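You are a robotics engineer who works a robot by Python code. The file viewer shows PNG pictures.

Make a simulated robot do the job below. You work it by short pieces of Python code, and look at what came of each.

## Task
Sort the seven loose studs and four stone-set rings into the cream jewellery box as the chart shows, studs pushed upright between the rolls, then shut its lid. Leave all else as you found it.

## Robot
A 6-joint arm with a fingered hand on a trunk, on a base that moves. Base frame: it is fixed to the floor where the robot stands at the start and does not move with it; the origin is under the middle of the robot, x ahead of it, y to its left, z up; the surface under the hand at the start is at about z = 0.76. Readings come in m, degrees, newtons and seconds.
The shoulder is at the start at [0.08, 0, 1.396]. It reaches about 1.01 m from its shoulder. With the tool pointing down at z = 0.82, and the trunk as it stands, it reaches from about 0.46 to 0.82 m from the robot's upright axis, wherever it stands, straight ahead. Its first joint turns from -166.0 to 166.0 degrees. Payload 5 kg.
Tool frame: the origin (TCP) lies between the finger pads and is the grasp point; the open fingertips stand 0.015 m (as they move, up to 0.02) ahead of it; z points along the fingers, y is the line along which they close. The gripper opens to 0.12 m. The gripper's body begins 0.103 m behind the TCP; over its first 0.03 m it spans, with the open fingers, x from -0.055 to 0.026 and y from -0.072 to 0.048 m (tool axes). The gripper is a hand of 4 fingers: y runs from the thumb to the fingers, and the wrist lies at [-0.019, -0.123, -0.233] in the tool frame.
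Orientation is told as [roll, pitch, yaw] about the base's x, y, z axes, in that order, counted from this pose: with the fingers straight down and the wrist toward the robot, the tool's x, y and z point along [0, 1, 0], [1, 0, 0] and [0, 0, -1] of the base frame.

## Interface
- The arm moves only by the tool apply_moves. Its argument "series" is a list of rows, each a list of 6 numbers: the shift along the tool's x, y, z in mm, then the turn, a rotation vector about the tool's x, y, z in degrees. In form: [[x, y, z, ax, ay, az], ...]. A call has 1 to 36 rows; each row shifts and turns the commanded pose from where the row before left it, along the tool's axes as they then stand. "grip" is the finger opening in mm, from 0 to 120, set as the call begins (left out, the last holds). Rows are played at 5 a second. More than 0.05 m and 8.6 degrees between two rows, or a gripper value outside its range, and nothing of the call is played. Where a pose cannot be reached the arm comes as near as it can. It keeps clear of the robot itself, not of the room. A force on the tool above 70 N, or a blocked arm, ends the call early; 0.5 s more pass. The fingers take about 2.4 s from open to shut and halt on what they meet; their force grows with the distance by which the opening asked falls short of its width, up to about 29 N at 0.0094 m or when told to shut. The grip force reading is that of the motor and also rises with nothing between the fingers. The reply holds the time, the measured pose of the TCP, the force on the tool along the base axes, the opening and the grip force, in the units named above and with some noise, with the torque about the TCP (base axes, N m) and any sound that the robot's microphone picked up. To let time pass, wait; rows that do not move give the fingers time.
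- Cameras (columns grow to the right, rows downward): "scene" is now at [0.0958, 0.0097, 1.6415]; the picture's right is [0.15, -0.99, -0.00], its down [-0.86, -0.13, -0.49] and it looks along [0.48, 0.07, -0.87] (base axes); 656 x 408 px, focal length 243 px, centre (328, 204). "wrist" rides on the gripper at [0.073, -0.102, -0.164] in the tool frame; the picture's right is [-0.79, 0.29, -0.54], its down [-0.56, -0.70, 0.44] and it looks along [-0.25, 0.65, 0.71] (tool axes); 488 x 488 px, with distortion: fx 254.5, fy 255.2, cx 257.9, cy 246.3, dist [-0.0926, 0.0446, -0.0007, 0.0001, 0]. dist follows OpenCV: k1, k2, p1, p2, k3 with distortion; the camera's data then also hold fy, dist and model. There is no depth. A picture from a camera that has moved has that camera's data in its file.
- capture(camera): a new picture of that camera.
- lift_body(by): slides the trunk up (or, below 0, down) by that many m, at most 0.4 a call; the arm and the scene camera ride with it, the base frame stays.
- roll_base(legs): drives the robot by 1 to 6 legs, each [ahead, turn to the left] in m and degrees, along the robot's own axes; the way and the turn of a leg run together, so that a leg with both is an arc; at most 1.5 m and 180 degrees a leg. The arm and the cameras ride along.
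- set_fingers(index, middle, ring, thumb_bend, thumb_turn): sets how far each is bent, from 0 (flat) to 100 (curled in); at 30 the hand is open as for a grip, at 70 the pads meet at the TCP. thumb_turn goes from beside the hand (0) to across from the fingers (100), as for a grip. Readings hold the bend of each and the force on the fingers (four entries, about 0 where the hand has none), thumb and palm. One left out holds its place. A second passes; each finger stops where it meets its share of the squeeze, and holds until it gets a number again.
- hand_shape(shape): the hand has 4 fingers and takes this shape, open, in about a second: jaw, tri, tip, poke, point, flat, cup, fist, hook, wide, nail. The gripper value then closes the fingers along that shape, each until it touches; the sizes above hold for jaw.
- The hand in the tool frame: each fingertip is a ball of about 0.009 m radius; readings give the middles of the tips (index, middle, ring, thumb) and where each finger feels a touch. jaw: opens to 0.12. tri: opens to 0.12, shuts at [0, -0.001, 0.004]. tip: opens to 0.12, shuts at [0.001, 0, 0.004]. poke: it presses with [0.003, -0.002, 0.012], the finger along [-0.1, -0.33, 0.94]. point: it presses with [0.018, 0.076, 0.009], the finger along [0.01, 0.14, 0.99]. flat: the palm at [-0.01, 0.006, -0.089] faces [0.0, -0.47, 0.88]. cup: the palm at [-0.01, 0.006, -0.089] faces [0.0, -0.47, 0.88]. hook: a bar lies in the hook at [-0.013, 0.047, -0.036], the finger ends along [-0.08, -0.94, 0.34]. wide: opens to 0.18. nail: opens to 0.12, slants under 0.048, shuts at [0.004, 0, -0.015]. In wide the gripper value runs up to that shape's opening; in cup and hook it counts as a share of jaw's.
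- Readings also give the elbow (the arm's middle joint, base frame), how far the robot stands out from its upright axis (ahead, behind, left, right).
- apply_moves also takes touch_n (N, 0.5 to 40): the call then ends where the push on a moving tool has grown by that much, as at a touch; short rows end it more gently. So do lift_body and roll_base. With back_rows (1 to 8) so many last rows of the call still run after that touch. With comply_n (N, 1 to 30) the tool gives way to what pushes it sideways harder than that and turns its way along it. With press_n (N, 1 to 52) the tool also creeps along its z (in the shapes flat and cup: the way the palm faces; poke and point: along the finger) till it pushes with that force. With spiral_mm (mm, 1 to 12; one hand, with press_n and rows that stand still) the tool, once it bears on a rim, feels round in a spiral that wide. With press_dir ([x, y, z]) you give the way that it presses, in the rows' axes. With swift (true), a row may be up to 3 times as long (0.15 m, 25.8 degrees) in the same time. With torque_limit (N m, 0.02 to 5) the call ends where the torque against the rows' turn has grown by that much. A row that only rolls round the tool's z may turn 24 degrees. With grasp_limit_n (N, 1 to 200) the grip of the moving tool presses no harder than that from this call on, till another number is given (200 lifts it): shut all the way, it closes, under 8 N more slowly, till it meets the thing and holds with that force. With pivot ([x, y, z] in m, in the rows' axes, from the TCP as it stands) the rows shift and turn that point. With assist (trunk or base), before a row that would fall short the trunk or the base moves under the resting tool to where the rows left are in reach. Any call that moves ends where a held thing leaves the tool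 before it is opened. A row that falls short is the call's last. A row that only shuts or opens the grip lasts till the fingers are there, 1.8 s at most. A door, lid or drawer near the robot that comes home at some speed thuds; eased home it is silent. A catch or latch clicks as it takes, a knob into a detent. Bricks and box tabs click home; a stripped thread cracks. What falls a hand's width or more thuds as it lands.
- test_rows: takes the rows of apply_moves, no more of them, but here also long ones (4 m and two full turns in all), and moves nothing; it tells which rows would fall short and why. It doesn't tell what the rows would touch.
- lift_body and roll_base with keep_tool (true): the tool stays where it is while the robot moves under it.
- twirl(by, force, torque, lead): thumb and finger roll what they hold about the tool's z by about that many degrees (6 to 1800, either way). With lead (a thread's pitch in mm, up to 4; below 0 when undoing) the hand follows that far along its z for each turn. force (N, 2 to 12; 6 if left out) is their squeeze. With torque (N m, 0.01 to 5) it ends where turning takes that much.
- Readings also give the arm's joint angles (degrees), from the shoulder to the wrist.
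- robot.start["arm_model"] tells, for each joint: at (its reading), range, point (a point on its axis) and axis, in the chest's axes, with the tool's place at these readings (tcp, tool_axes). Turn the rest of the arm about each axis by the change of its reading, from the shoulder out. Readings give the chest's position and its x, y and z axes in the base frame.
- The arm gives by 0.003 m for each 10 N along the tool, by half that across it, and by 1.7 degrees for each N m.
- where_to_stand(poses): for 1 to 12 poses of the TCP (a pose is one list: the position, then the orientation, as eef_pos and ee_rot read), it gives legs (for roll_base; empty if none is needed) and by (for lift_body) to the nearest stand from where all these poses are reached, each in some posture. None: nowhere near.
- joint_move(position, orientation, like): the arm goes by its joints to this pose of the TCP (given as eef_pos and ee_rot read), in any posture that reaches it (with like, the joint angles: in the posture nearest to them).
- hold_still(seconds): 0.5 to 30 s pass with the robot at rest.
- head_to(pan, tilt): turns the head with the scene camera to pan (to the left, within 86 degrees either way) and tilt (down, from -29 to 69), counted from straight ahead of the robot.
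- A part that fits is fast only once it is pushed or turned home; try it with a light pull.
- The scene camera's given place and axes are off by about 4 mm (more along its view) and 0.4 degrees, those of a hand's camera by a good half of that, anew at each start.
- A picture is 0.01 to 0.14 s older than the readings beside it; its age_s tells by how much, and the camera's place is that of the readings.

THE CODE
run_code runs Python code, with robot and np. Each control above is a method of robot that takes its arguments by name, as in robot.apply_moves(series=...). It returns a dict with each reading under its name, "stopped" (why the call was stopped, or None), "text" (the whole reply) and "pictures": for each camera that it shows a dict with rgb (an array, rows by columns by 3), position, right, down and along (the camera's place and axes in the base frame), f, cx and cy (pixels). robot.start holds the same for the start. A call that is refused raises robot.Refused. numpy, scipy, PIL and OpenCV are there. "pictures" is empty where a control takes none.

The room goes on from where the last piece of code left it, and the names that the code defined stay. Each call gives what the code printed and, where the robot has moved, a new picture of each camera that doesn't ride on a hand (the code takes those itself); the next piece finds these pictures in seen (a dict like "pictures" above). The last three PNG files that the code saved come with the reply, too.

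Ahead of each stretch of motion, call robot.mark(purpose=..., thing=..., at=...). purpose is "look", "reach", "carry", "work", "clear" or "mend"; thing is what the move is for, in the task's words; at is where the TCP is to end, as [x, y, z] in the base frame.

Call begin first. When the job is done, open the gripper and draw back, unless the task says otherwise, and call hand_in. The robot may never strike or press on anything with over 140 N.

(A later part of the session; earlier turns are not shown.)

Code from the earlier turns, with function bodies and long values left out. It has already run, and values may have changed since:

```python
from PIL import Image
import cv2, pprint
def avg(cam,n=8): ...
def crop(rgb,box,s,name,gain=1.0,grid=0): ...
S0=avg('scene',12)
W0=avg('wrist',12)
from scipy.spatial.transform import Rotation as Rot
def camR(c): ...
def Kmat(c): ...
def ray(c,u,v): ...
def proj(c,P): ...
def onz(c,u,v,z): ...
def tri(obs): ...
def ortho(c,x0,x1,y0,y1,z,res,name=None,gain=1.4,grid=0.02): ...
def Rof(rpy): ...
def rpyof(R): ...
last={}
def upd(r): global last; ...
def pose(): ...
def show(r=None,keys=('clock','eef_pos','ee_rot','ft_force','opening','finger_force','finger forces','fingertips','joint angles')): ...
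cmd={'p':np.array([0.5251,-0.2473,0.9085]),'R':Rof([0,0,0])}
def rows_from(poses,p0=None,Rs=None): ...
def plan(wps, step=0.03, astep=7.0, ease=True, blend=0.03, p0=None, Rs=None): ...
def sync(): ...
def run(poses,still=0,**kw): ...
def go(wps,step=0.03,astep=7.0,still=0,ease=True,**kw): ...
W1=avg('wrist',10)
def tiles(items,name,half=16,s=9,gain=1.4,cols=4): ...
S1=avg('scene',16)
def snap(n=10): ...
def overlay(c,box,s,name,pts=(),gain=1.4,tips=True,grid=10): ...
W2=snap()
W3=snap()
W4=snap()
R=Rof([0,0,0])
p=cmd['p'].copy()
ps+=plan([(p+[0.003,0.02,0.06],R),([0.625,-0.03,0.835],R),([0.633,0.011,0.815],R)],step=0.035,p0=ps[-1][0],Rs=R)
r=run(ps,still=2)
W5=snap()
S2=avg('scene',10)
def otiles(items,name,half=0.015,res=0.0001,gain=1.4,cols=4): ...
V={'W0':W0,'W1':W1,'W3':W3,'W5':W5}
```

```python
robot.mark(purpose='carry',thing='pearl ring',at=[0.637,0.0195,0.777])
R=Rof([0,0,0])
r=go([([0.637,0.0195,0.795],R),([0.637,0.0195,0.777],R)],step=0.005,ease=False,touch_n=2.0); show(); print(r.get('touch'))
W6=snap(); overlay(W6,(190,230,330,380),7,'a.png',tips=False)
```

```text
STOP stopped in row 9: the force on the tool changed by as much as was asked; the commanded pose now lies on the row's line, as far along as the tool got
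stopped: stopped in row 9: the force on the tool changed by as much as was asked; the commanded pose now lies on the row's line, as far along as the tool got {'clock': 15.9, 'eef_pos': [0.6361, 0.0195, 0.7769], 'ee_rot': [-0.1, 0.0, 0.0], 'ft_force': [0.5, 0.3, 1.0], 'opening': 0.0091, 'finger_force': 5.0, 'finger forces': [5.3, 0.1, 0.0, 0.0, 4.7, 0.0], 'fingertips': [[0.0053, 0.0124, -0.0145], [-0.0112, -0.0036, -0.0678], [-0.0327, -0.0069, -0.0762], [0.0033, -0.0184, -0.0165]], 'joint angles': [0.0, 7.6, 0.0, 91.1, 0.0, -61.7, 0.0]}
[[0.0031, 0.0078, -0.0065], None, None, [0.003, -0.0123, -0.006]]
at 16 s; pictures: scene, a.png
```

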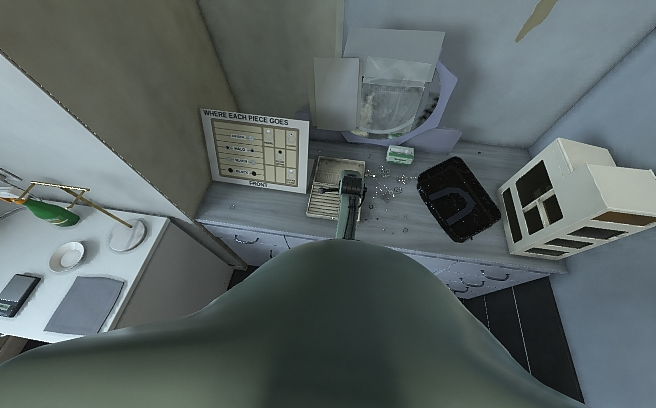

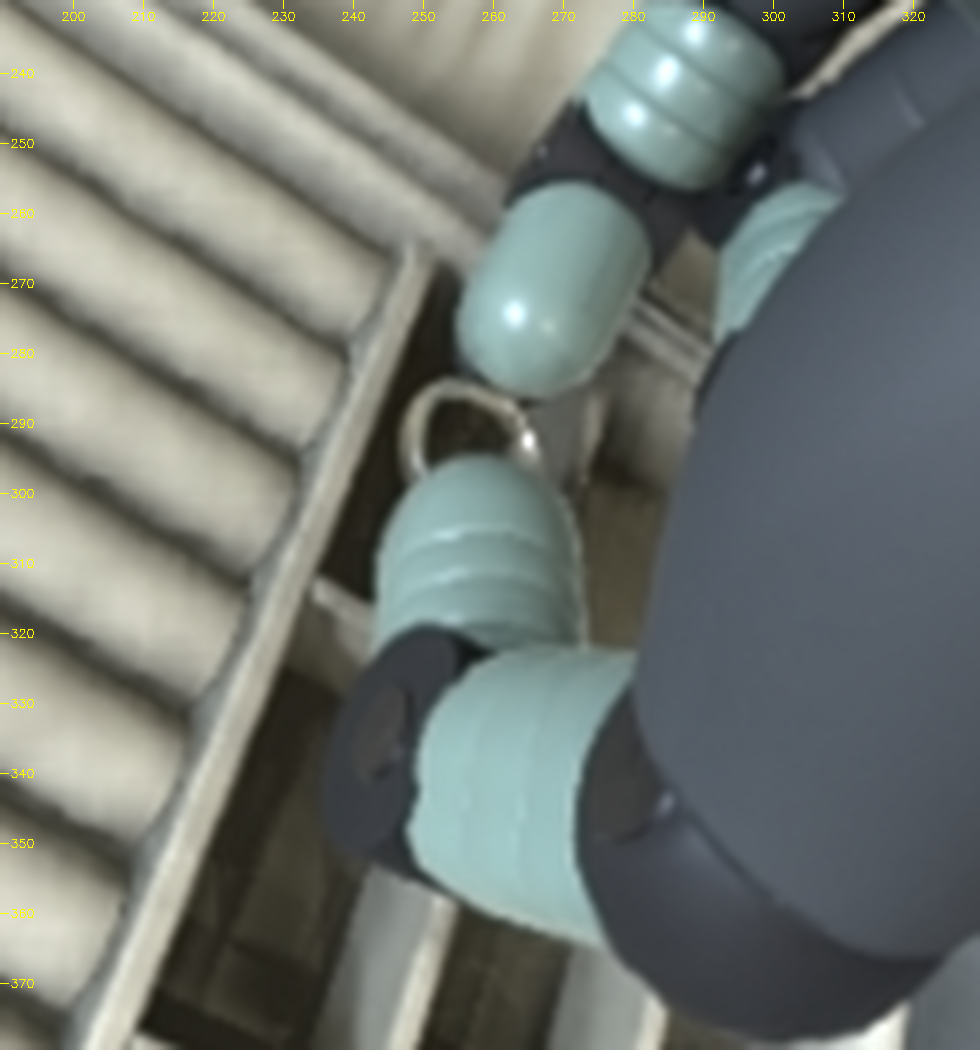

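```python
R=Rof([0,0,0])
r=go([([0.637,0.021,0.777],R)],still=1)
robot.mark(purpose='clear',thing='pearl ring',at=[0.63,0.015,0.815])
r=run([],still=2,grip=16); show()
r=go([([0.637,0.021,0.795],R),([0.62,0.0,0.82],R)],step=0.015,still=1); show()
W7=snap(); crop(W7['rgb'],(0,0,488,488),2.4,'a.png',1.3,40)
```

```text
stopped: None {'clock': 17.8, 'eef_pos': [0.6372, 0.0214, 0.7774], 'ee_rot': [-0.1, 0.0, 0.0], 'ft_force': [-1.4, 0.6, 1.4], 'opening': 0.0161, 'finger_force': 0.0, 'finger forces': [1.6, 0.0, 0.0, 0.0, 0.0, 0.0], 'fingertips': [[0.0047, 0.0155, -0.0148], [-0.0112, -0.0036, -0.0678], [-0.0327, -0.0069, -0.0762], [0.0035, -0.0198, -0.0158]], 'joint angles': [-0.2, 7.6, 0.0, 91.1, -0.1, -61.7, 0.2]}
stopped: None {'clock': 19.7, 'eef_pos': [0.6206, -0.0013, 0.8194], 'ee_rot': [-0.1, 0.0, 0.0], 'ft_force': [0.1, 0.0, 0.8], 'opening': 0.0168, 'finger_force': 0.1, 'finger forces': [0.1, 0.1, 0.0, 0.1, 0.0, 0.0], 'fingertips': [[0.005, 0.0164, -0.0157], [-0.0108, -0.0046, -0.0554], [-0.0325, -0.008, -0.0654], [0.0028, -0.0195, -0.0163]], 'joint angles': [2.7, 6.0, 0.0, 100.4, 1.7, -69.4, -2.8]}
at 20 s; pictures: scene, a.png
```

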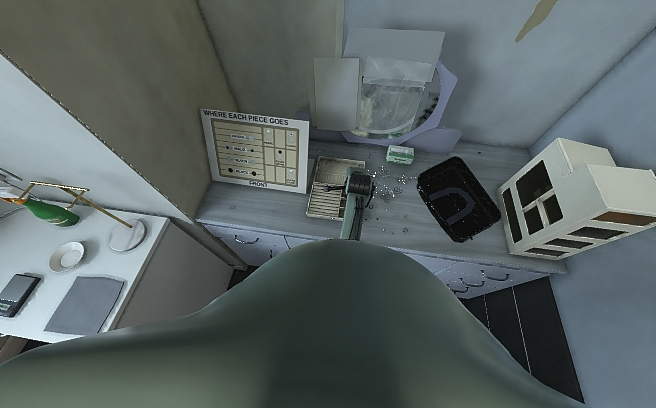

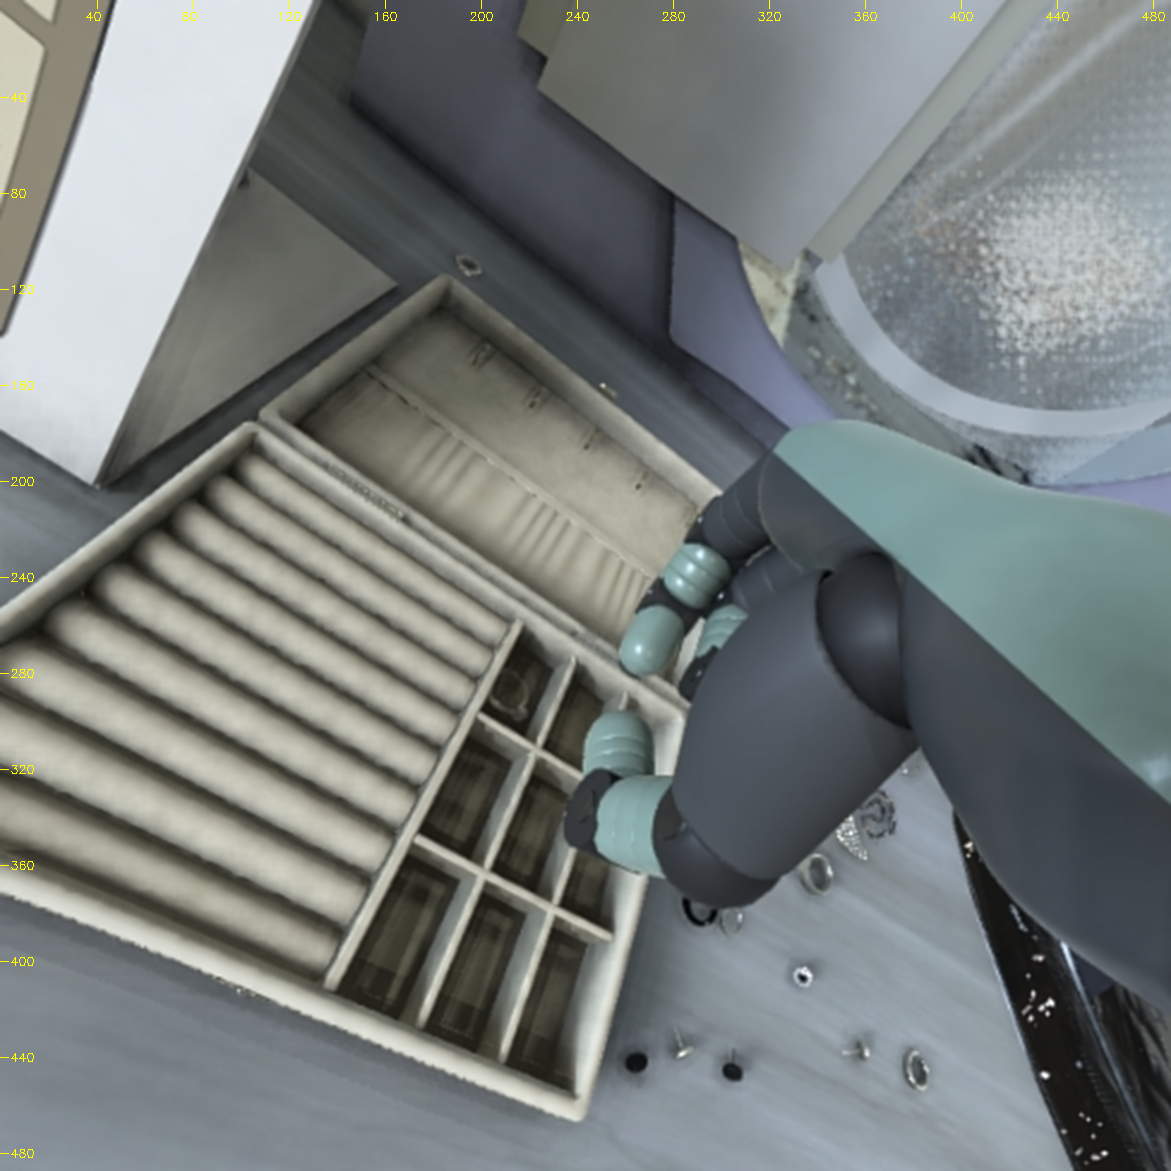

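```python
def Rz(a): return Rot.from_euler('z',a,degrees=True).as_matrix()
OFF=np.array([0.0015,0.0005,-0.007])   # pinch centre in tool axes, as the wrist camera sees it
def tcp_for(P,R,off=None): return np.array(P)-R@(OFF if off is None else off)
R=Rof([0,0,18]); g=tcp_for([0.5195,-0.2385,0.7612],R); print(g)
robot.mark(purpose='reach',thing='black stone ring',at=list(g))
r=go([(g+[0.01,0.03,0.055],R),(g+[0,0,0.018],R)],step=0.035,grip=26,still=2); show()
W8=snap(); crop(W8['rgb'],(0,0,488,488),2.4,'a.png',1.3,40)
otiles([(c,0.5195,-0.2385,0.7625,k) for k,c in {'W0':W0,'W1':W1,'W3':W3,'W8':W8}.items()],'b.png')
```

```text
[ 0.5195 -0.2401  0.7542]
stopped: None {'clock': 22.1, 'eef_pos': [0.521, -0.242, 0.7729], 'ee_rot': [0.3, -0.1, 17.9], 'ft_force': [0.6, 0.4, 0.2], 'opening': 0.025, 'finger_force': 0.0, 'finger forces': [0.1, 0.0, 0.0, 0.1, 0.1, 0.0], 'fingertips': [[0.0028, 0.0215, -0.0154], [-0.0108, -0.0046, -0.0554], [-0.0325, -0.008, -0.0654], [0.0031, -0.023, -0.0153]], 'joint angles': [42.3, 9.0, 0.0, 88.3, 32.4, -78.9, -61.1]}
at 22 s; pictures: scene, a.png, b.png
```

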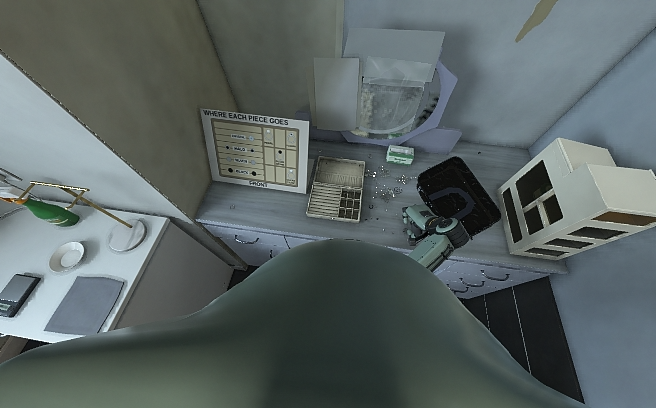

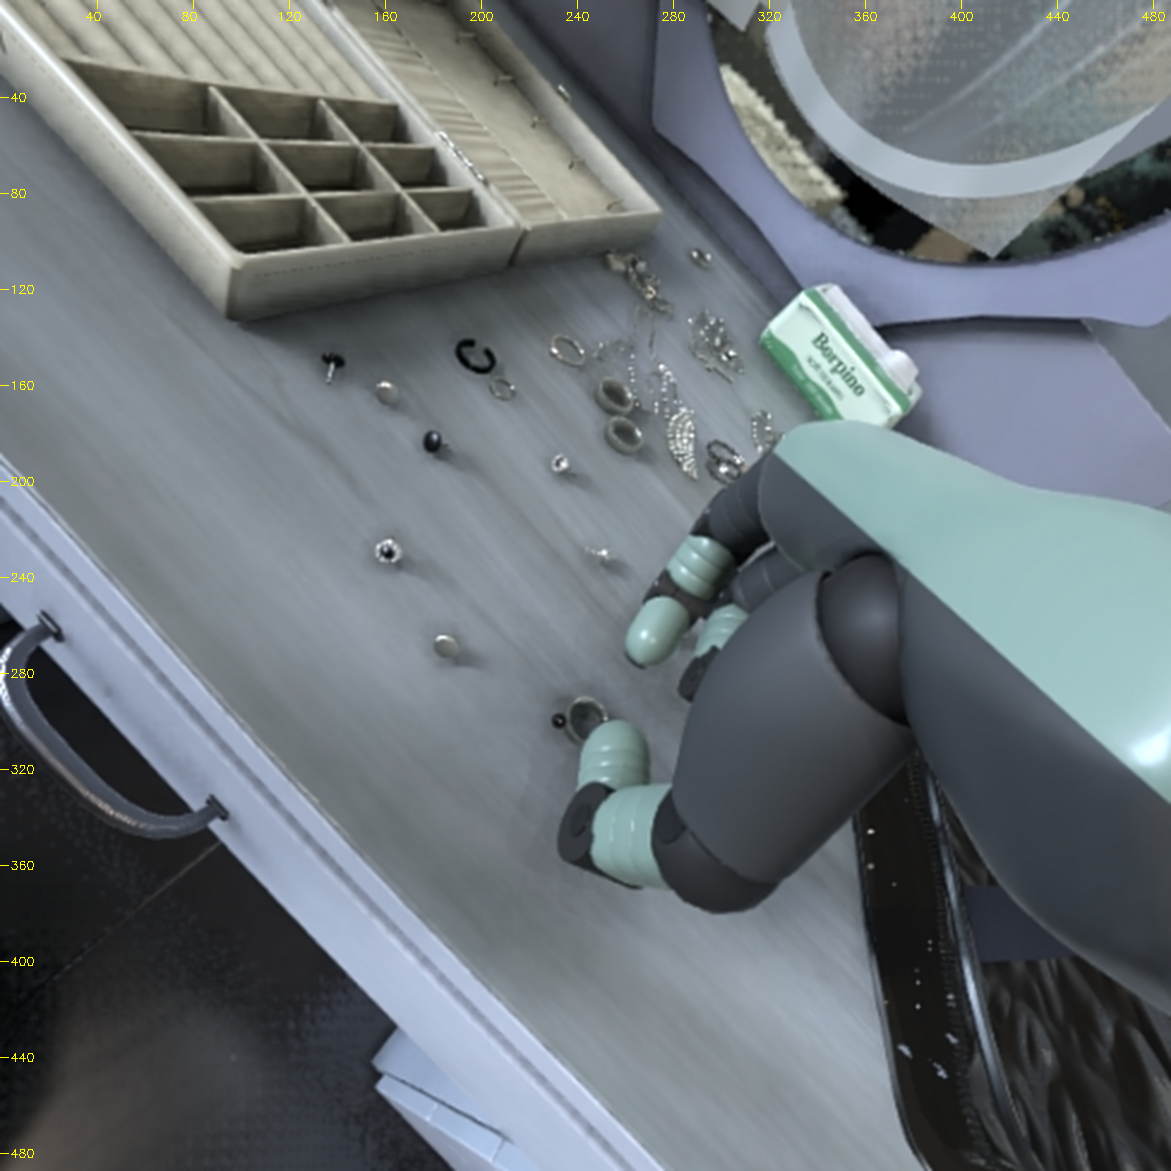

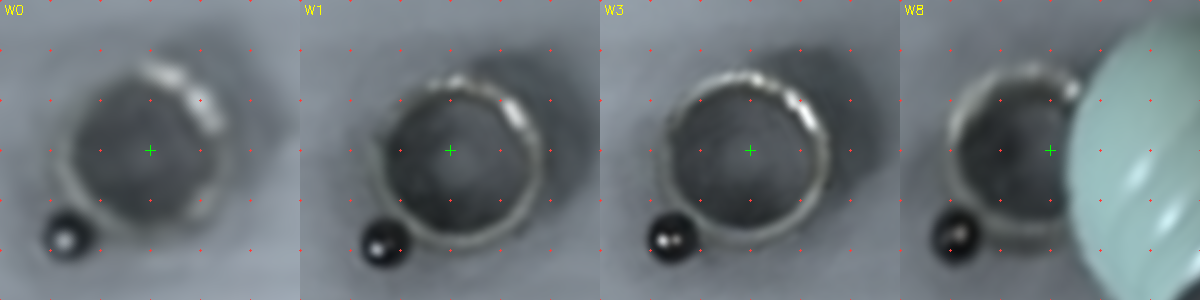

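```python
SN=[W0,W1,W2,W3,W4,W5,W6,W7,W8]
M=np.array([c['tR'].T@(np.array(c['position'])-c['tp']) for c in SN]); print(M,M.mean(0),M.std(0))
MR=Rot.from_matrix([c['tR'].T@camR(c) for c in SN]); MRm=MR.mean(); print((MRm.inv()*MR).as_rotvec(degrees=True))
MOUNT=M.mean(0); MROT=MRm.as_matrix()
def campose(c):
    R=camR(c)@MROT.T; return np.array(c['position'])-R@MOUNT,R
p,Rr=campose(W8); print(p,rpyof(Rr),cmd['p'])
```

```text
[[ 0.071  -0.1014 -0.1645]
 [ 0.0699 -0.1011 -0.164 ]
 [ 0.0711 -0.1011 -0.1643]
 [ 0.0722 -0.1016 -0.1644]
 [ 0.0723 -0.1018 -0.1643]
 [ 0.0731 -0.101  -0.1661]
 [ 0.0716 -0.1006 -0.1662]
 [ 0.0724 -0.1006 -0.1646]
 [ 0.0745 -0.1021 -0.1642]] [ 0.072  -0.1013 -0.1648] [0.0013 0.0005 0.0008]
[[ 0.0383 -0.0624 -0.0252]
 [-0.0657 -0.0854 -0.0511]
 [ 0.0129 -0.0108  0.0024]
 [ 0.0359 -0.119   0.0188]
 [ 0.0744 -0.0307  0.0536]
 [ 0.0345  0.054   0.0022]
 [-0.0929  0.0925 -0.0209]
 [ 0.0421  0.0518  0.0629]
 [-0.0794  0.1099 -0.0427]]
[ 0.5194 -0.2404  0.7725] [ 0.1724 -0.0877 17.8388] [ 0.5195 -0.2401  0.7722]
at 22 s; pictures: none, as the robot has not moved
```

```python
def cpose():
    return campose(robot.capture(camera='wrist')['pictures']['wrist'])
def sync():
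    cmd['p'],cmd['R']=cpose()
def snap(n=10):
    c=avg('wrist',n); c['tp'],c['tR']=campose(c); c['tips']=np.array(last['fingertips']); c['open']=last['opening']; c['touch']=last.get('touch'); SN.append(c); return c
for c in SN: c['tp'],c['tR']=campose(c)
R=Rof([0,0,18]); g=tcp_for([0.5195,-0.2372,0.7612],R)
robot.mark(purpose='reach',thing='black stone ring',at=list(g))
r=go([(g+[0,0,0.008],R),(g+[0,0,0.0003],R)],step=0.005,ease=False,still=1); show(); print(cpose()[0],g)
r=run([],still=3,grip=0,grasp_limit_n=5,press_n=3); show(); print(r.get('touch'),cmd['p'])
W9=snap(); overlay(W9,(205,230,325,380),7,'a.png')
otiles([(W9,0.5195,-0.2372,0.7625,'W9')],'b.png',cols=1)
```

```text
stopped: None {'clock': 23.4, 'eef_pos': [0.5201, -0.239, 0.755], 'ee_rot': [0.3, -0.1, 17.8], 'ft_force': [1.4, -0.4, 0.9], 'opening': 0.0251, 'finger_force': 0.0, 'finger forces': [0.8, 0.0, 0.0, 0.0, 0.1, 0.0], 'fingertips': [[0.0028, 0.0215, -0.0154], [-0.0108, -0.0046, -0.0554], [-0.0325, -0.008, -0.0654], [0.0031, -0.023, -0.0153]], 'joint angles': [42.0, 8.9, 0.0, 85.5, 32.6, -76.3, -62.5]}
[ 0.5202 -0.2395  0.7549] [ 0.5195 -0.2388  0.7542]
stopped: None {'clock': 25.3, 'eef_pos': [0.519, -0.2395, 0.754], 'ee_rot': [0.3, -0.2, 17.8], 'ft_force': [0.2, -0.2, 2.7], 'opening': 0.0099, 'finger_force': 5.0, 'finger forces': [5.1, 0.0, 0.1, 0.0, 5.1, 0.0], 'fingertips': [[0.0044, 0.0137, -0.0156], [-0.0105, -0.0045, -0.0662], [-0.0329, -0.0075, -0.0736], [0.0023, -0.0183, -0.0153]], 'joint angles': [42.0, 8.9, 0.0, 85.6, 32.7, -76.3, -62.5]}
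[[0.0035, 0.0064, -0.0077], None, None, [0.0055, -0.011, -0.0078]] [ 0.5195 -0.2399  0.7548]
at 25 s; pictures: scene, a.png, b.png
```

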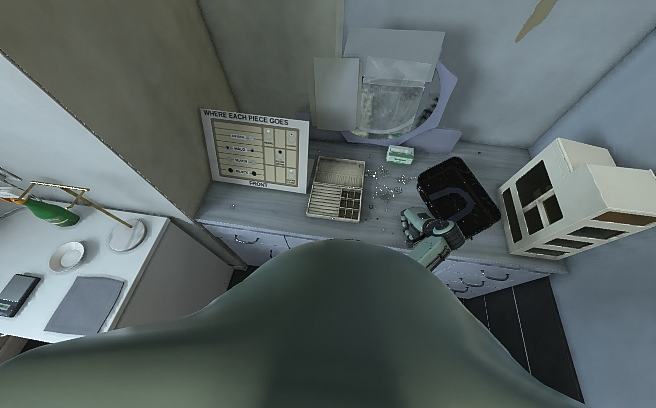

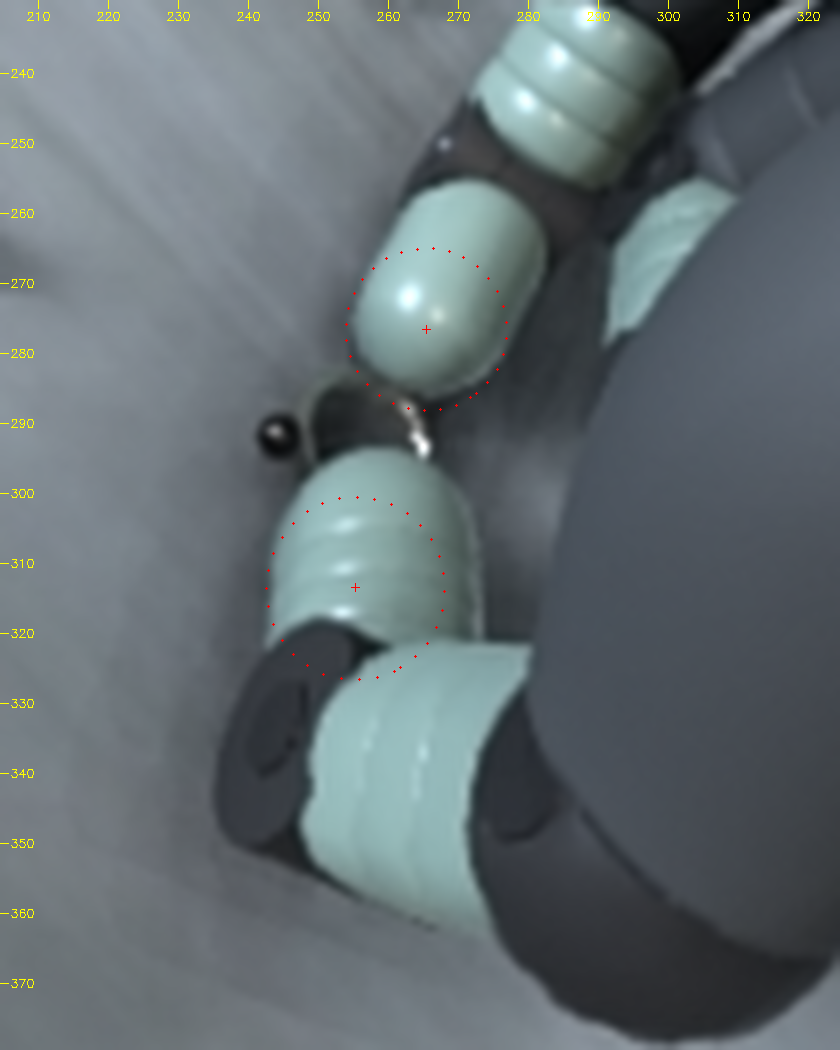

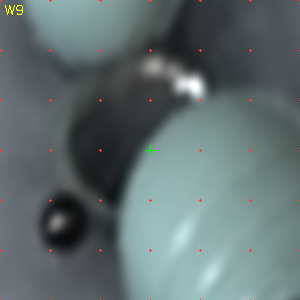

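```python
robot.mark(purpose='carry',thing='black stone ring',at=[0.593,-0.012,0.776])
R=cmd['R']; p=cmd['p'].copy(); R2=Rof([0,0,0])
ps=[(p+[0,0,0.008],R),(p+[0,0,0.018],R)]
ps+=plan([(p+[0.005,0.02,0.05],R),([0.59,-0.04,0.815],R2),([0.593,-0.012,0.788],R2)],step=0.035,p0=ps[-1][0],Rs=R)
r=run(ps,still=2); show(); print(r.get('touch'))
W10=snap(); overlay(W10,(190,230,330,380),7,'a.png',tips=False); print(W10['tp'])
ortho(W10,0.50,0.68,-0.07,0.17,0.7818,0.0002,'b.png',gain=1.2,grid=0.01);
```

```text
stopped: None {'clock': 28.2, 'eef_pos': [0.593, -0.0103, 0.7857], 'ee_rot': [-0.2, 0.2, 0.3], 'ft_force': [0.5, -0.1, -0.8], 'opening': 0.0084, 'finger_force': 4.9, 'finger forces': [4.8, 0.0, 0.0, 0.0, 4.8, 0.1], 'fingertips': [[0.0048, 0.0112, -0.0141], [-0.0108, -0.0023, -0.067], [-0.0324, -0.0057, -0.076], [0.003, -0.0167, -0.0169]], 'joint angles': [4.4, 1.9, 0.0, 99.6, 3.0, -64.8, -5.2]}
[[0.0041, 0.0062, -0.0072], None, None, [0.0037, -0.0111, -0.0065]]
[ 0.5942 -0.0105  0.7862]
at 28 s; pictures: scene, a.png, b.png
```

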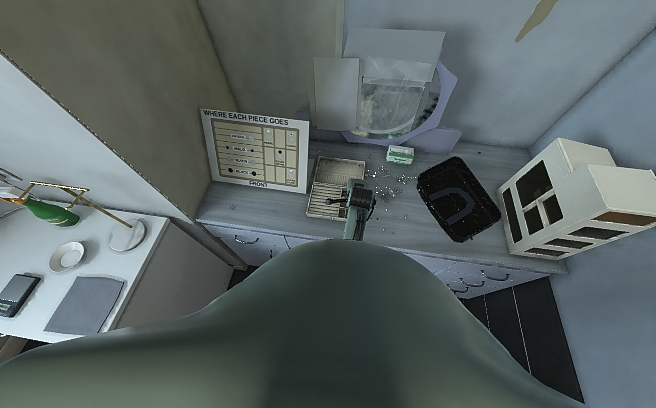

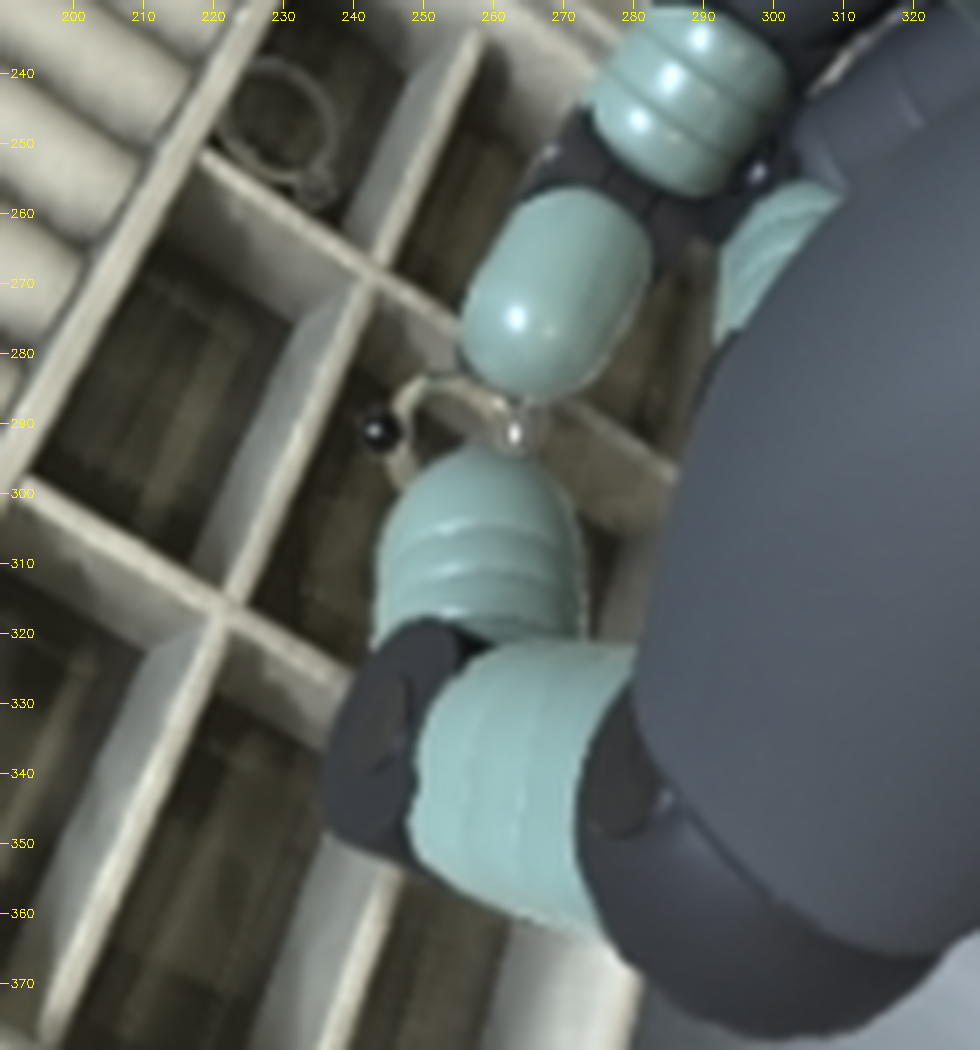

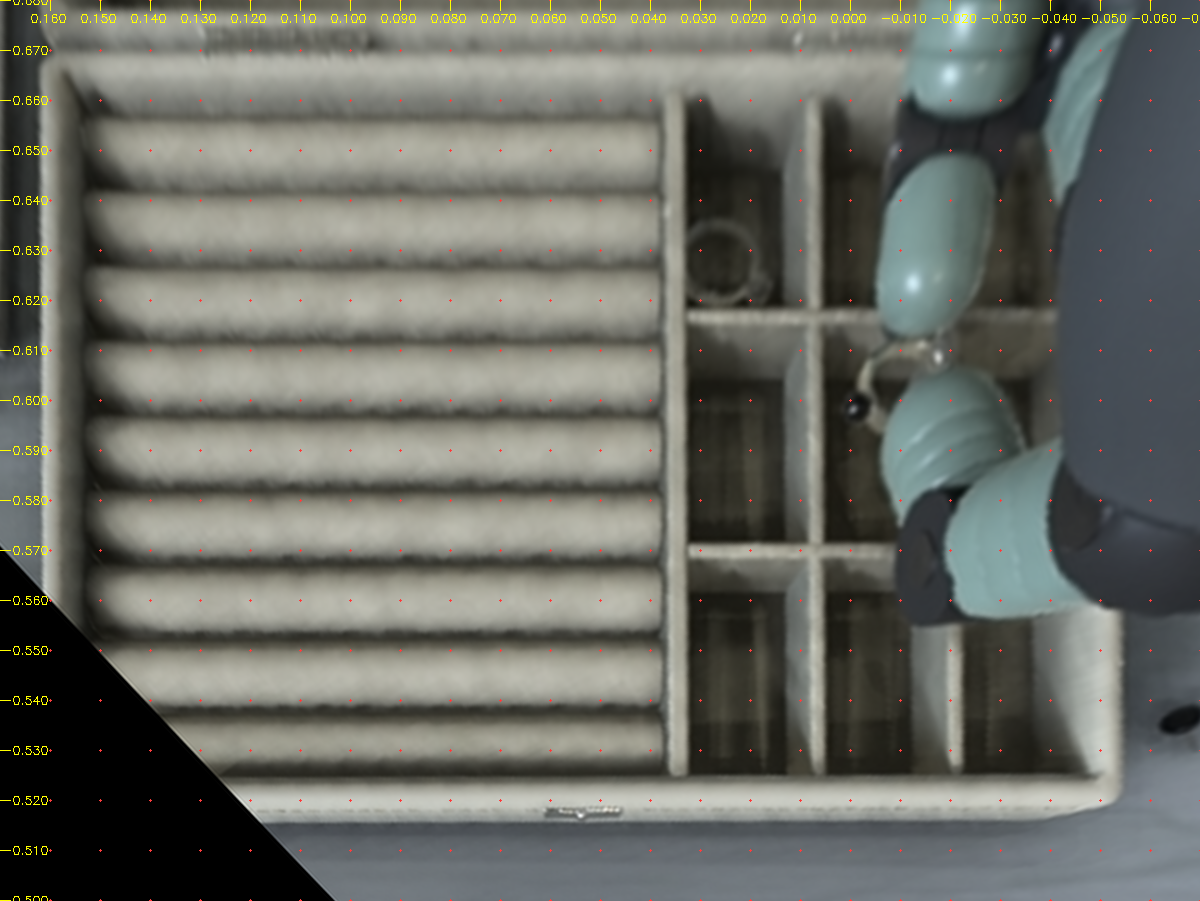

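```python
sync(); R=Rof([0,0,0])
r=go([([0.594,-0.0126,0.781],R),([0.594,-0.0126,0.775],R)],step=0.004,ease=False,touch_n=2.5); show(); print(cpose()[0])
Wt=snap(4); overlay(Wt,(190,230,330,380),6,'a.png',tips=False)
```

```text
stopped: None {'clock': 29.3, 'eef_pos': [0.592, -0.0126, 0.7759], 'ee_rot': [-0.1, -0.4, 0.0], 'ft_force': [-0.1, -0.5, 0.7], 'opening': 0.0084, 'finger_force': 5.0, 'finger forces': [4.7, 0.1, 0.0, 0.1, 4.7, 0.0], 'fingertips': [[0.0048, 0.0112, -0.0141], [-0.0108, -0.0023, -0.067], [-0.0324, -0.0057, -0.076], [0.003, -0.0167, -0.0169]], 'joint angles': [4.7, 1.3, 0.0, 98.3, 3.1, -62.3, -5.1]}
[ 0.5915 -0.0129  0.7758]
at 29 s; pictures: scene, a.png
```

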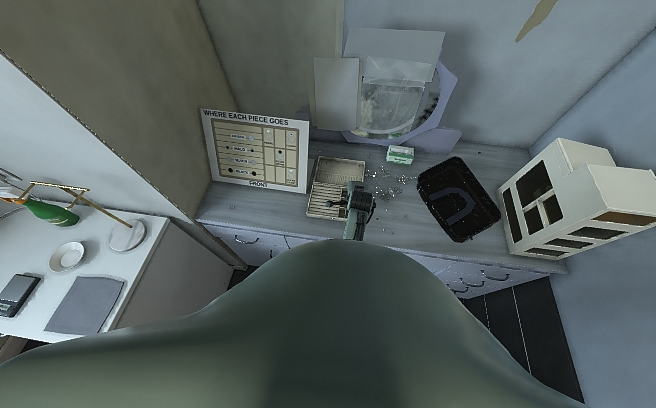

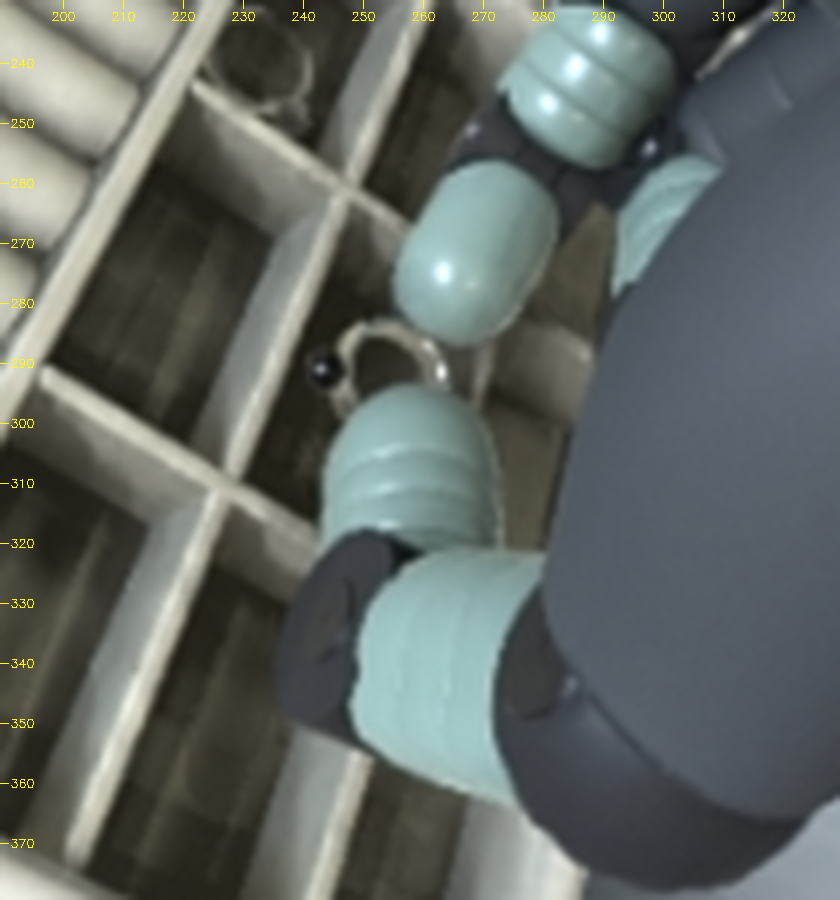

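```python
R=Rof([0,0,0])
robot.mark(purpose='clear',thing='black stone ring',at=[0.594,-0.0126,0.80])
r=run([],still=2,grip=15); show(); print(cpose()[0],rpyof(cpose()[1]))
cmd['p'],cmd['R']=cpose()
robot.mark(purpose='reach',thing='clear stone ring',at=[0.657,-0.111,0.755])
r=go([([0.593,-0.0126,0.805],R),([0.625,-0.06,0.815],Rof([0,0,10]))],step=0.02,still=1); show()
W11=snap(); crop(W11['rgb'],(0,0,488,488),2.4,'a.png',1.3,40); print(W11['tp'],rpyof(W11['tR']))
uv=proj(W11,[0.657,-0.109,0.762])[0]; print(uv)
tiles([(c,*proj(c,[0.657,-0.109,0.762])[0],k) for k,c in {'W0':W0,'W1':W1,'W2':W2,'W3':W3,'W4':W4,'W8':W8,'W9':W9,'W11':W11}.items()],'b.png')
```

```text
stopped: None {'clock': 30.6, 'eef_pos': [0.5918, -0.0126, 0.7757], 'ee_rot': [-0.1, -0.3, -0.2], 'ft_force': [-1.8, 0.6, 0.3], 'opening': 0.0165, 'finger_force': 0.0, 'finger forces': [1.5, 0.1, 0.0, 0.0, 0.7, 0.0], 'fingertips': [[0.004, 0.0176, -0.0149], [-0.0108, -0.0036, -0.0634], [-0.0322, -0.0069, -0.0729], [0.0025, -0.018, -0.0167]], 'joint angles': [4.7, 1.3, 0.0, 98.3, 3.1, -62.3, -5.1]}
[ 0.5912 -0.0129  0.7756] [-0.1496 -0.2726 -0.0349]
stopped: None {'clock': 32.2, 'eef_pos': [0.6263, -0.0596, 0.8151], 'ee_rot': [0.3, 0.0, 9.9], 'ft_force': [0.0, 0.1, 0.4], 'opening': 0.0152, 'finger_force': 0.0, 'finger forces': [0.0, 0.1, 0.0, 0.1, 0.0, 0.0], 'fingertips': [[0.0038, 0.0172, -0.0138], [-0.0107, -0.0043, -0.0562], [-0.0328, -0.0076, -0.0666], [0.0025, -0.018, -0.0167]], 'joint angles': [13.3, 9.0, 0.0, 95.5, 14.7, -70.4, -23.7]}
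[ 0.6267 -0.0591  0.8141] [ 0.0968 -0.0126  9.9124]
[274.8203 323.2857]
at 32 s; pictures: scene, a.png, b.png
```

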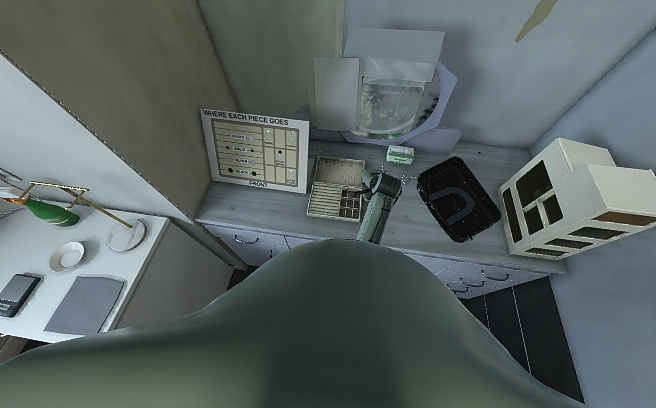

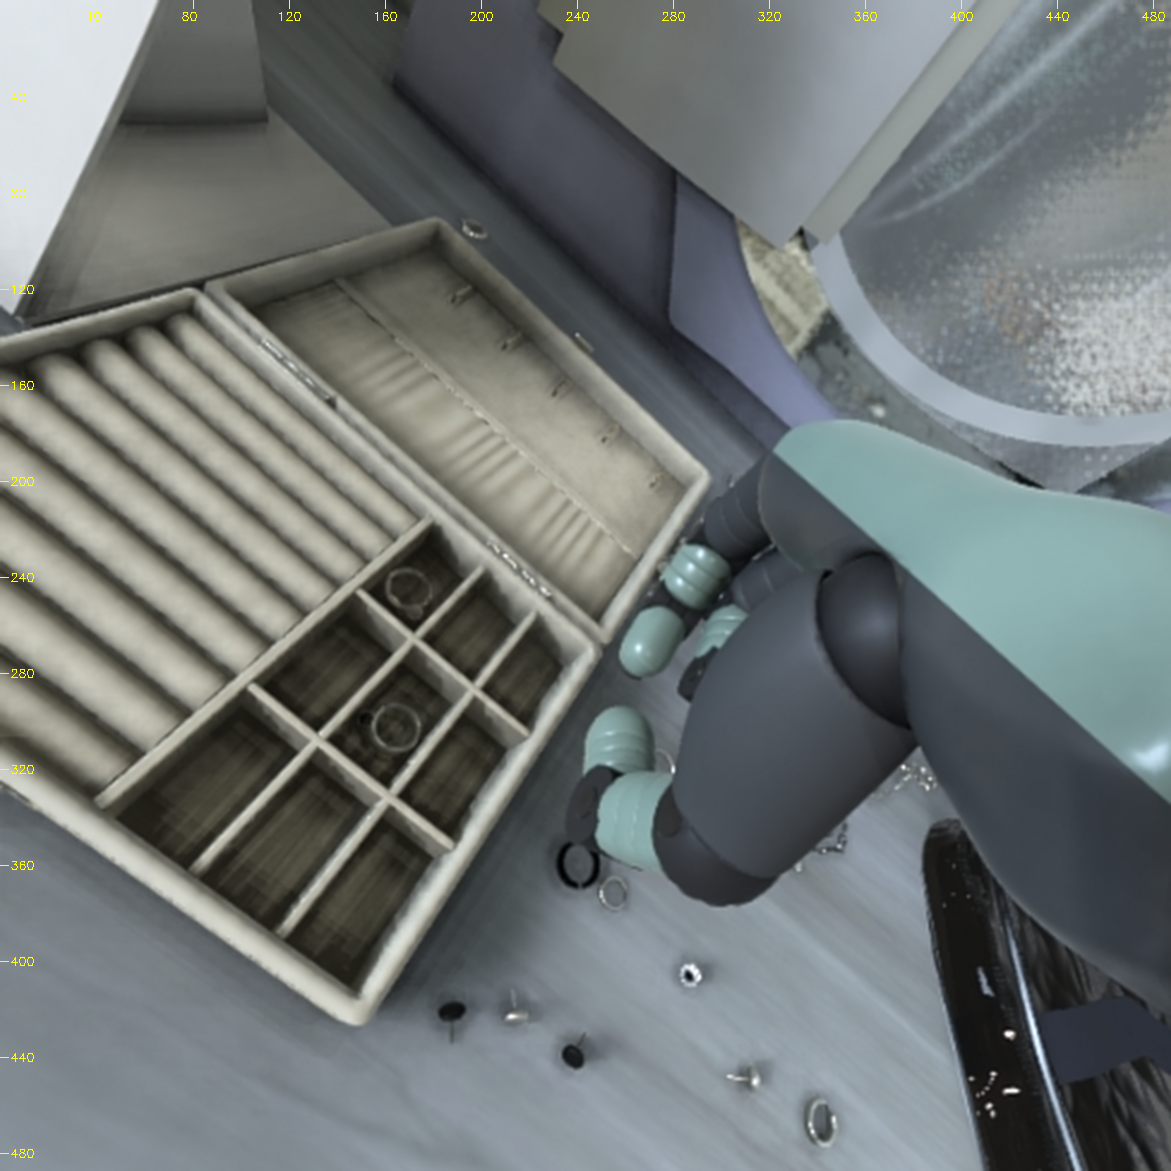

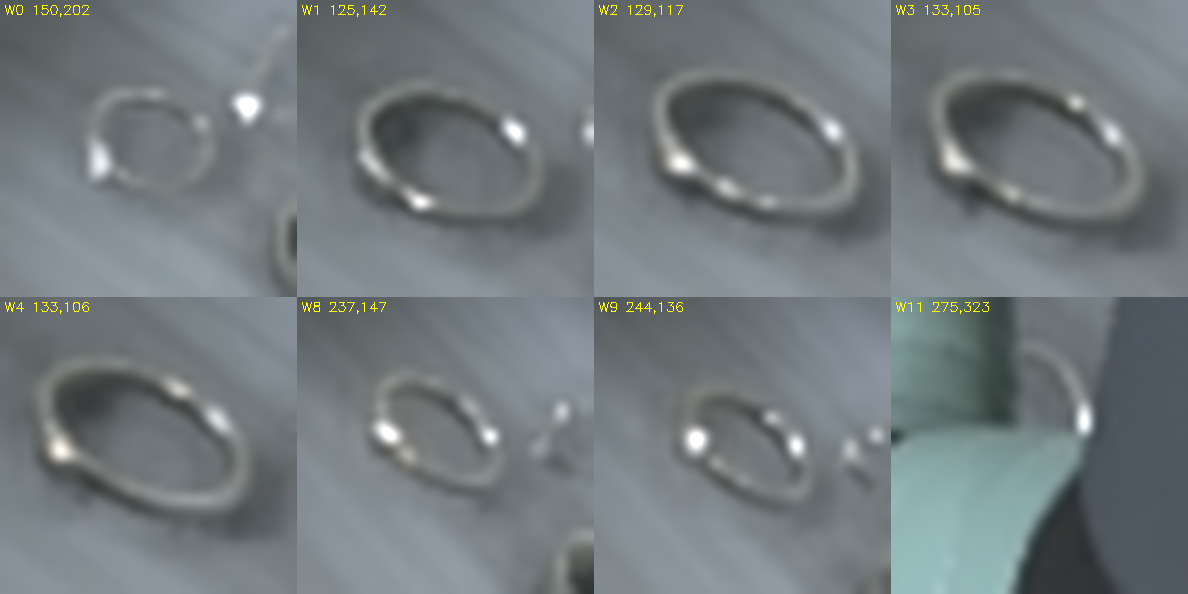

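```python
def ony(c,u,v,y):
    d=ray(c,u,v); o=np.array(c['position']); return o+d*(y-o[1])/d[1]
BL=onz(S0,212,180,0.76);BR=onz(S0,305.7,193.3,0.76); print(BL,BR)
TL=ony(S0,199.5,108,BL[1]);TR=ony(S0,309,121,BR[1]); print(TL,TR)
print('left ring',onz(S1,231.8,206.8,0.762),'back',onz(W5,198,115,0.762),onz(W11,197,95,0.762))
print('table left end',onz(S0,195,219,0.76),onz(S0,212,180,0.76))
def fakecam(p,R):
    c=dict(W0); c['position']=p+R@MOUNT; C=R@MROT; c['right'],c['down'],c['along']=C.T; return c
for p,rpy in [([0.52,0.25,0.85],[0,0,35]),([0.50,0.30,0.90],[0,0,35]),([0.50,0.30,0.92],[0,-10,35]),([0.48,0.33,0.93],[0,0,30]),([0.50,0.42,0.86],[0,0,30])]:
    c=fakecam(np.array(p),Rof(rpy)); print(p,rpy,c['position'],proj(c,[BL,BR,TL,TR,[0.51,0.47,0.762]]).round().tolist())
```

```text
[0.6286 0.6069 0.76  ] [0.6221 0.1849 0.76  ]
[0.7842 0.6069 1.0154] [0.788  0.1849 1.0053]
left ring [0.5113 0.4737 0.762 ] back [0.8723 0.167  0.762 ] [0.8712 0.1662 0.762 ]
table left end [0.4366 0.6023 0.76  ] [0.6286 0.6069 0.76  ]
[0.52, 0.25, 0.85] [0, 0, 35] [0.3957 0.2509 1.0148] [[167.0, 91.0], [297.0, 334.0], [332.0, -64.0], [534.0, 210.0], [121.0, 158.0]]
[0.5, 0.3, 0.9] [0, 0, 35] [0.3757 0.3009 1.0648] [[180.0, 138.0], [299.0, 364.0], [329.0, 16.0], [504.0, 264.0], [144.0, 213.0]]
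[0.5, 0.3, 0.92] [0, -10, 35] [0.3536 0.2854 1.0647] [[160.0, 172.0], [285.0, 385.0], [292.0, 71.0], [457.0, 271.0], [127.0, 240.0]]
[0.48, 0.33, 0.93] [0, 0, 30] [0.3563 0.3417 1.0948] [[176.0, 158.0], [304.0, 365.0], [315.0, 38.0], [479.0, 267.0], [153.0, 240.0]]
[0.5, 0.42, 0.86] [0, 0, 30] [0.3763 0.4317 1.0248] [[208.0, 173.0], [367.0, 425.0], [387.0, 28.0], [624.0, 321.0], [190.0, 283.0]]
at 32 s; pictures: none, as the robot has not moved
```

```python
p=np.array([0.54,0.19,0.92]); R=Rof([0,-5,42]); c=fakecam(p,R); print(c['position'],proj(c,[BL,BR,TL,TR,[0.51,0.47,0.762]]).round().tolist())
robot.mark(purpose='reach',thing='stone-set ring at the far left',at=[0.511,0.472,0.755])
r=go([(p,R)],step=0.04,grip=27,still=1); show()
W12=snap(); crop(W12['rgb'],(0,0,488,488),2.4,'a.png',1.1,40)
def planeview(c,O,ex,ey,w,h,res,name,gain=1.1):
    I,J=np.meshgrid(np.arange(0,h,res),np.arange(0,w,res),indexing='ij'); P=O+J.reshape(-1,1)*ex+I.reshape(-1,1)*ey
    q=(P-np.array(c['position']))@camR(c); xn=q[:,0]/q[:,2]; yn=q[:,1]/q[:,2]
    k=np.array(c.get('dist',np.zeros(5))); r2=xn**2+yn**2; f=1+k[0]*r2+k[1]*r2**2
    u=(c['f']*xn*f+c['cx']).reshape(I.shape).astype(np.float32); v=(c.get('fy',c['f'])*yn*f+c['cy']).reshape(I.shape).astype(np.float32)
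    a=np.clip(cv2.remap(np.asarray(c['rgb'],np.float32),u,v,cv2.INTER_LANCZOS4)*gain,0,255).astype(np.uint8)
    if name: Image.fromarray(a).save(name)
    return a
ey=(BR-TR)/np.linalg.norm(BR-TR)
planeview(W12,TL+[0,0.01,0],np.array([0,-1.,0]),ey,0.44,0.31,0.00035,'b.png');
```

```text
[0.4062 0.1664 1.0753] [[153.0, 123.0], [235.0, 328.0], [284.0, 25.0], [430.0, 227.0], [102.0, 169.0]]
stopped: None {'clock': 34.6, 'eef_pos': [0.543, 0.1886, 0.9187], 'ee_rot': [0.2, -5.2, 41.6], 'ft_force': [0.0, -0.2, 0.3], 'opening': 0.0269, 'finger_force': 0.0, 'finger forces': [0.0, 0.1, 0.0, 0.1, 0.1, 0.1], 'fingertips': [[0.0036, 0.0232, -0.0143], [-0.011, -0.0033, -0.0553], [-0.0328, -0.0076, -0.0666], [0.0036, -0.0242, -0.0161]], 'joint angles': [-12.1, 4.2, 0.0, 117.9, 19.5, -84.2, -24.7]}
at 35 s; pictures: scene, a.png, b.png
```

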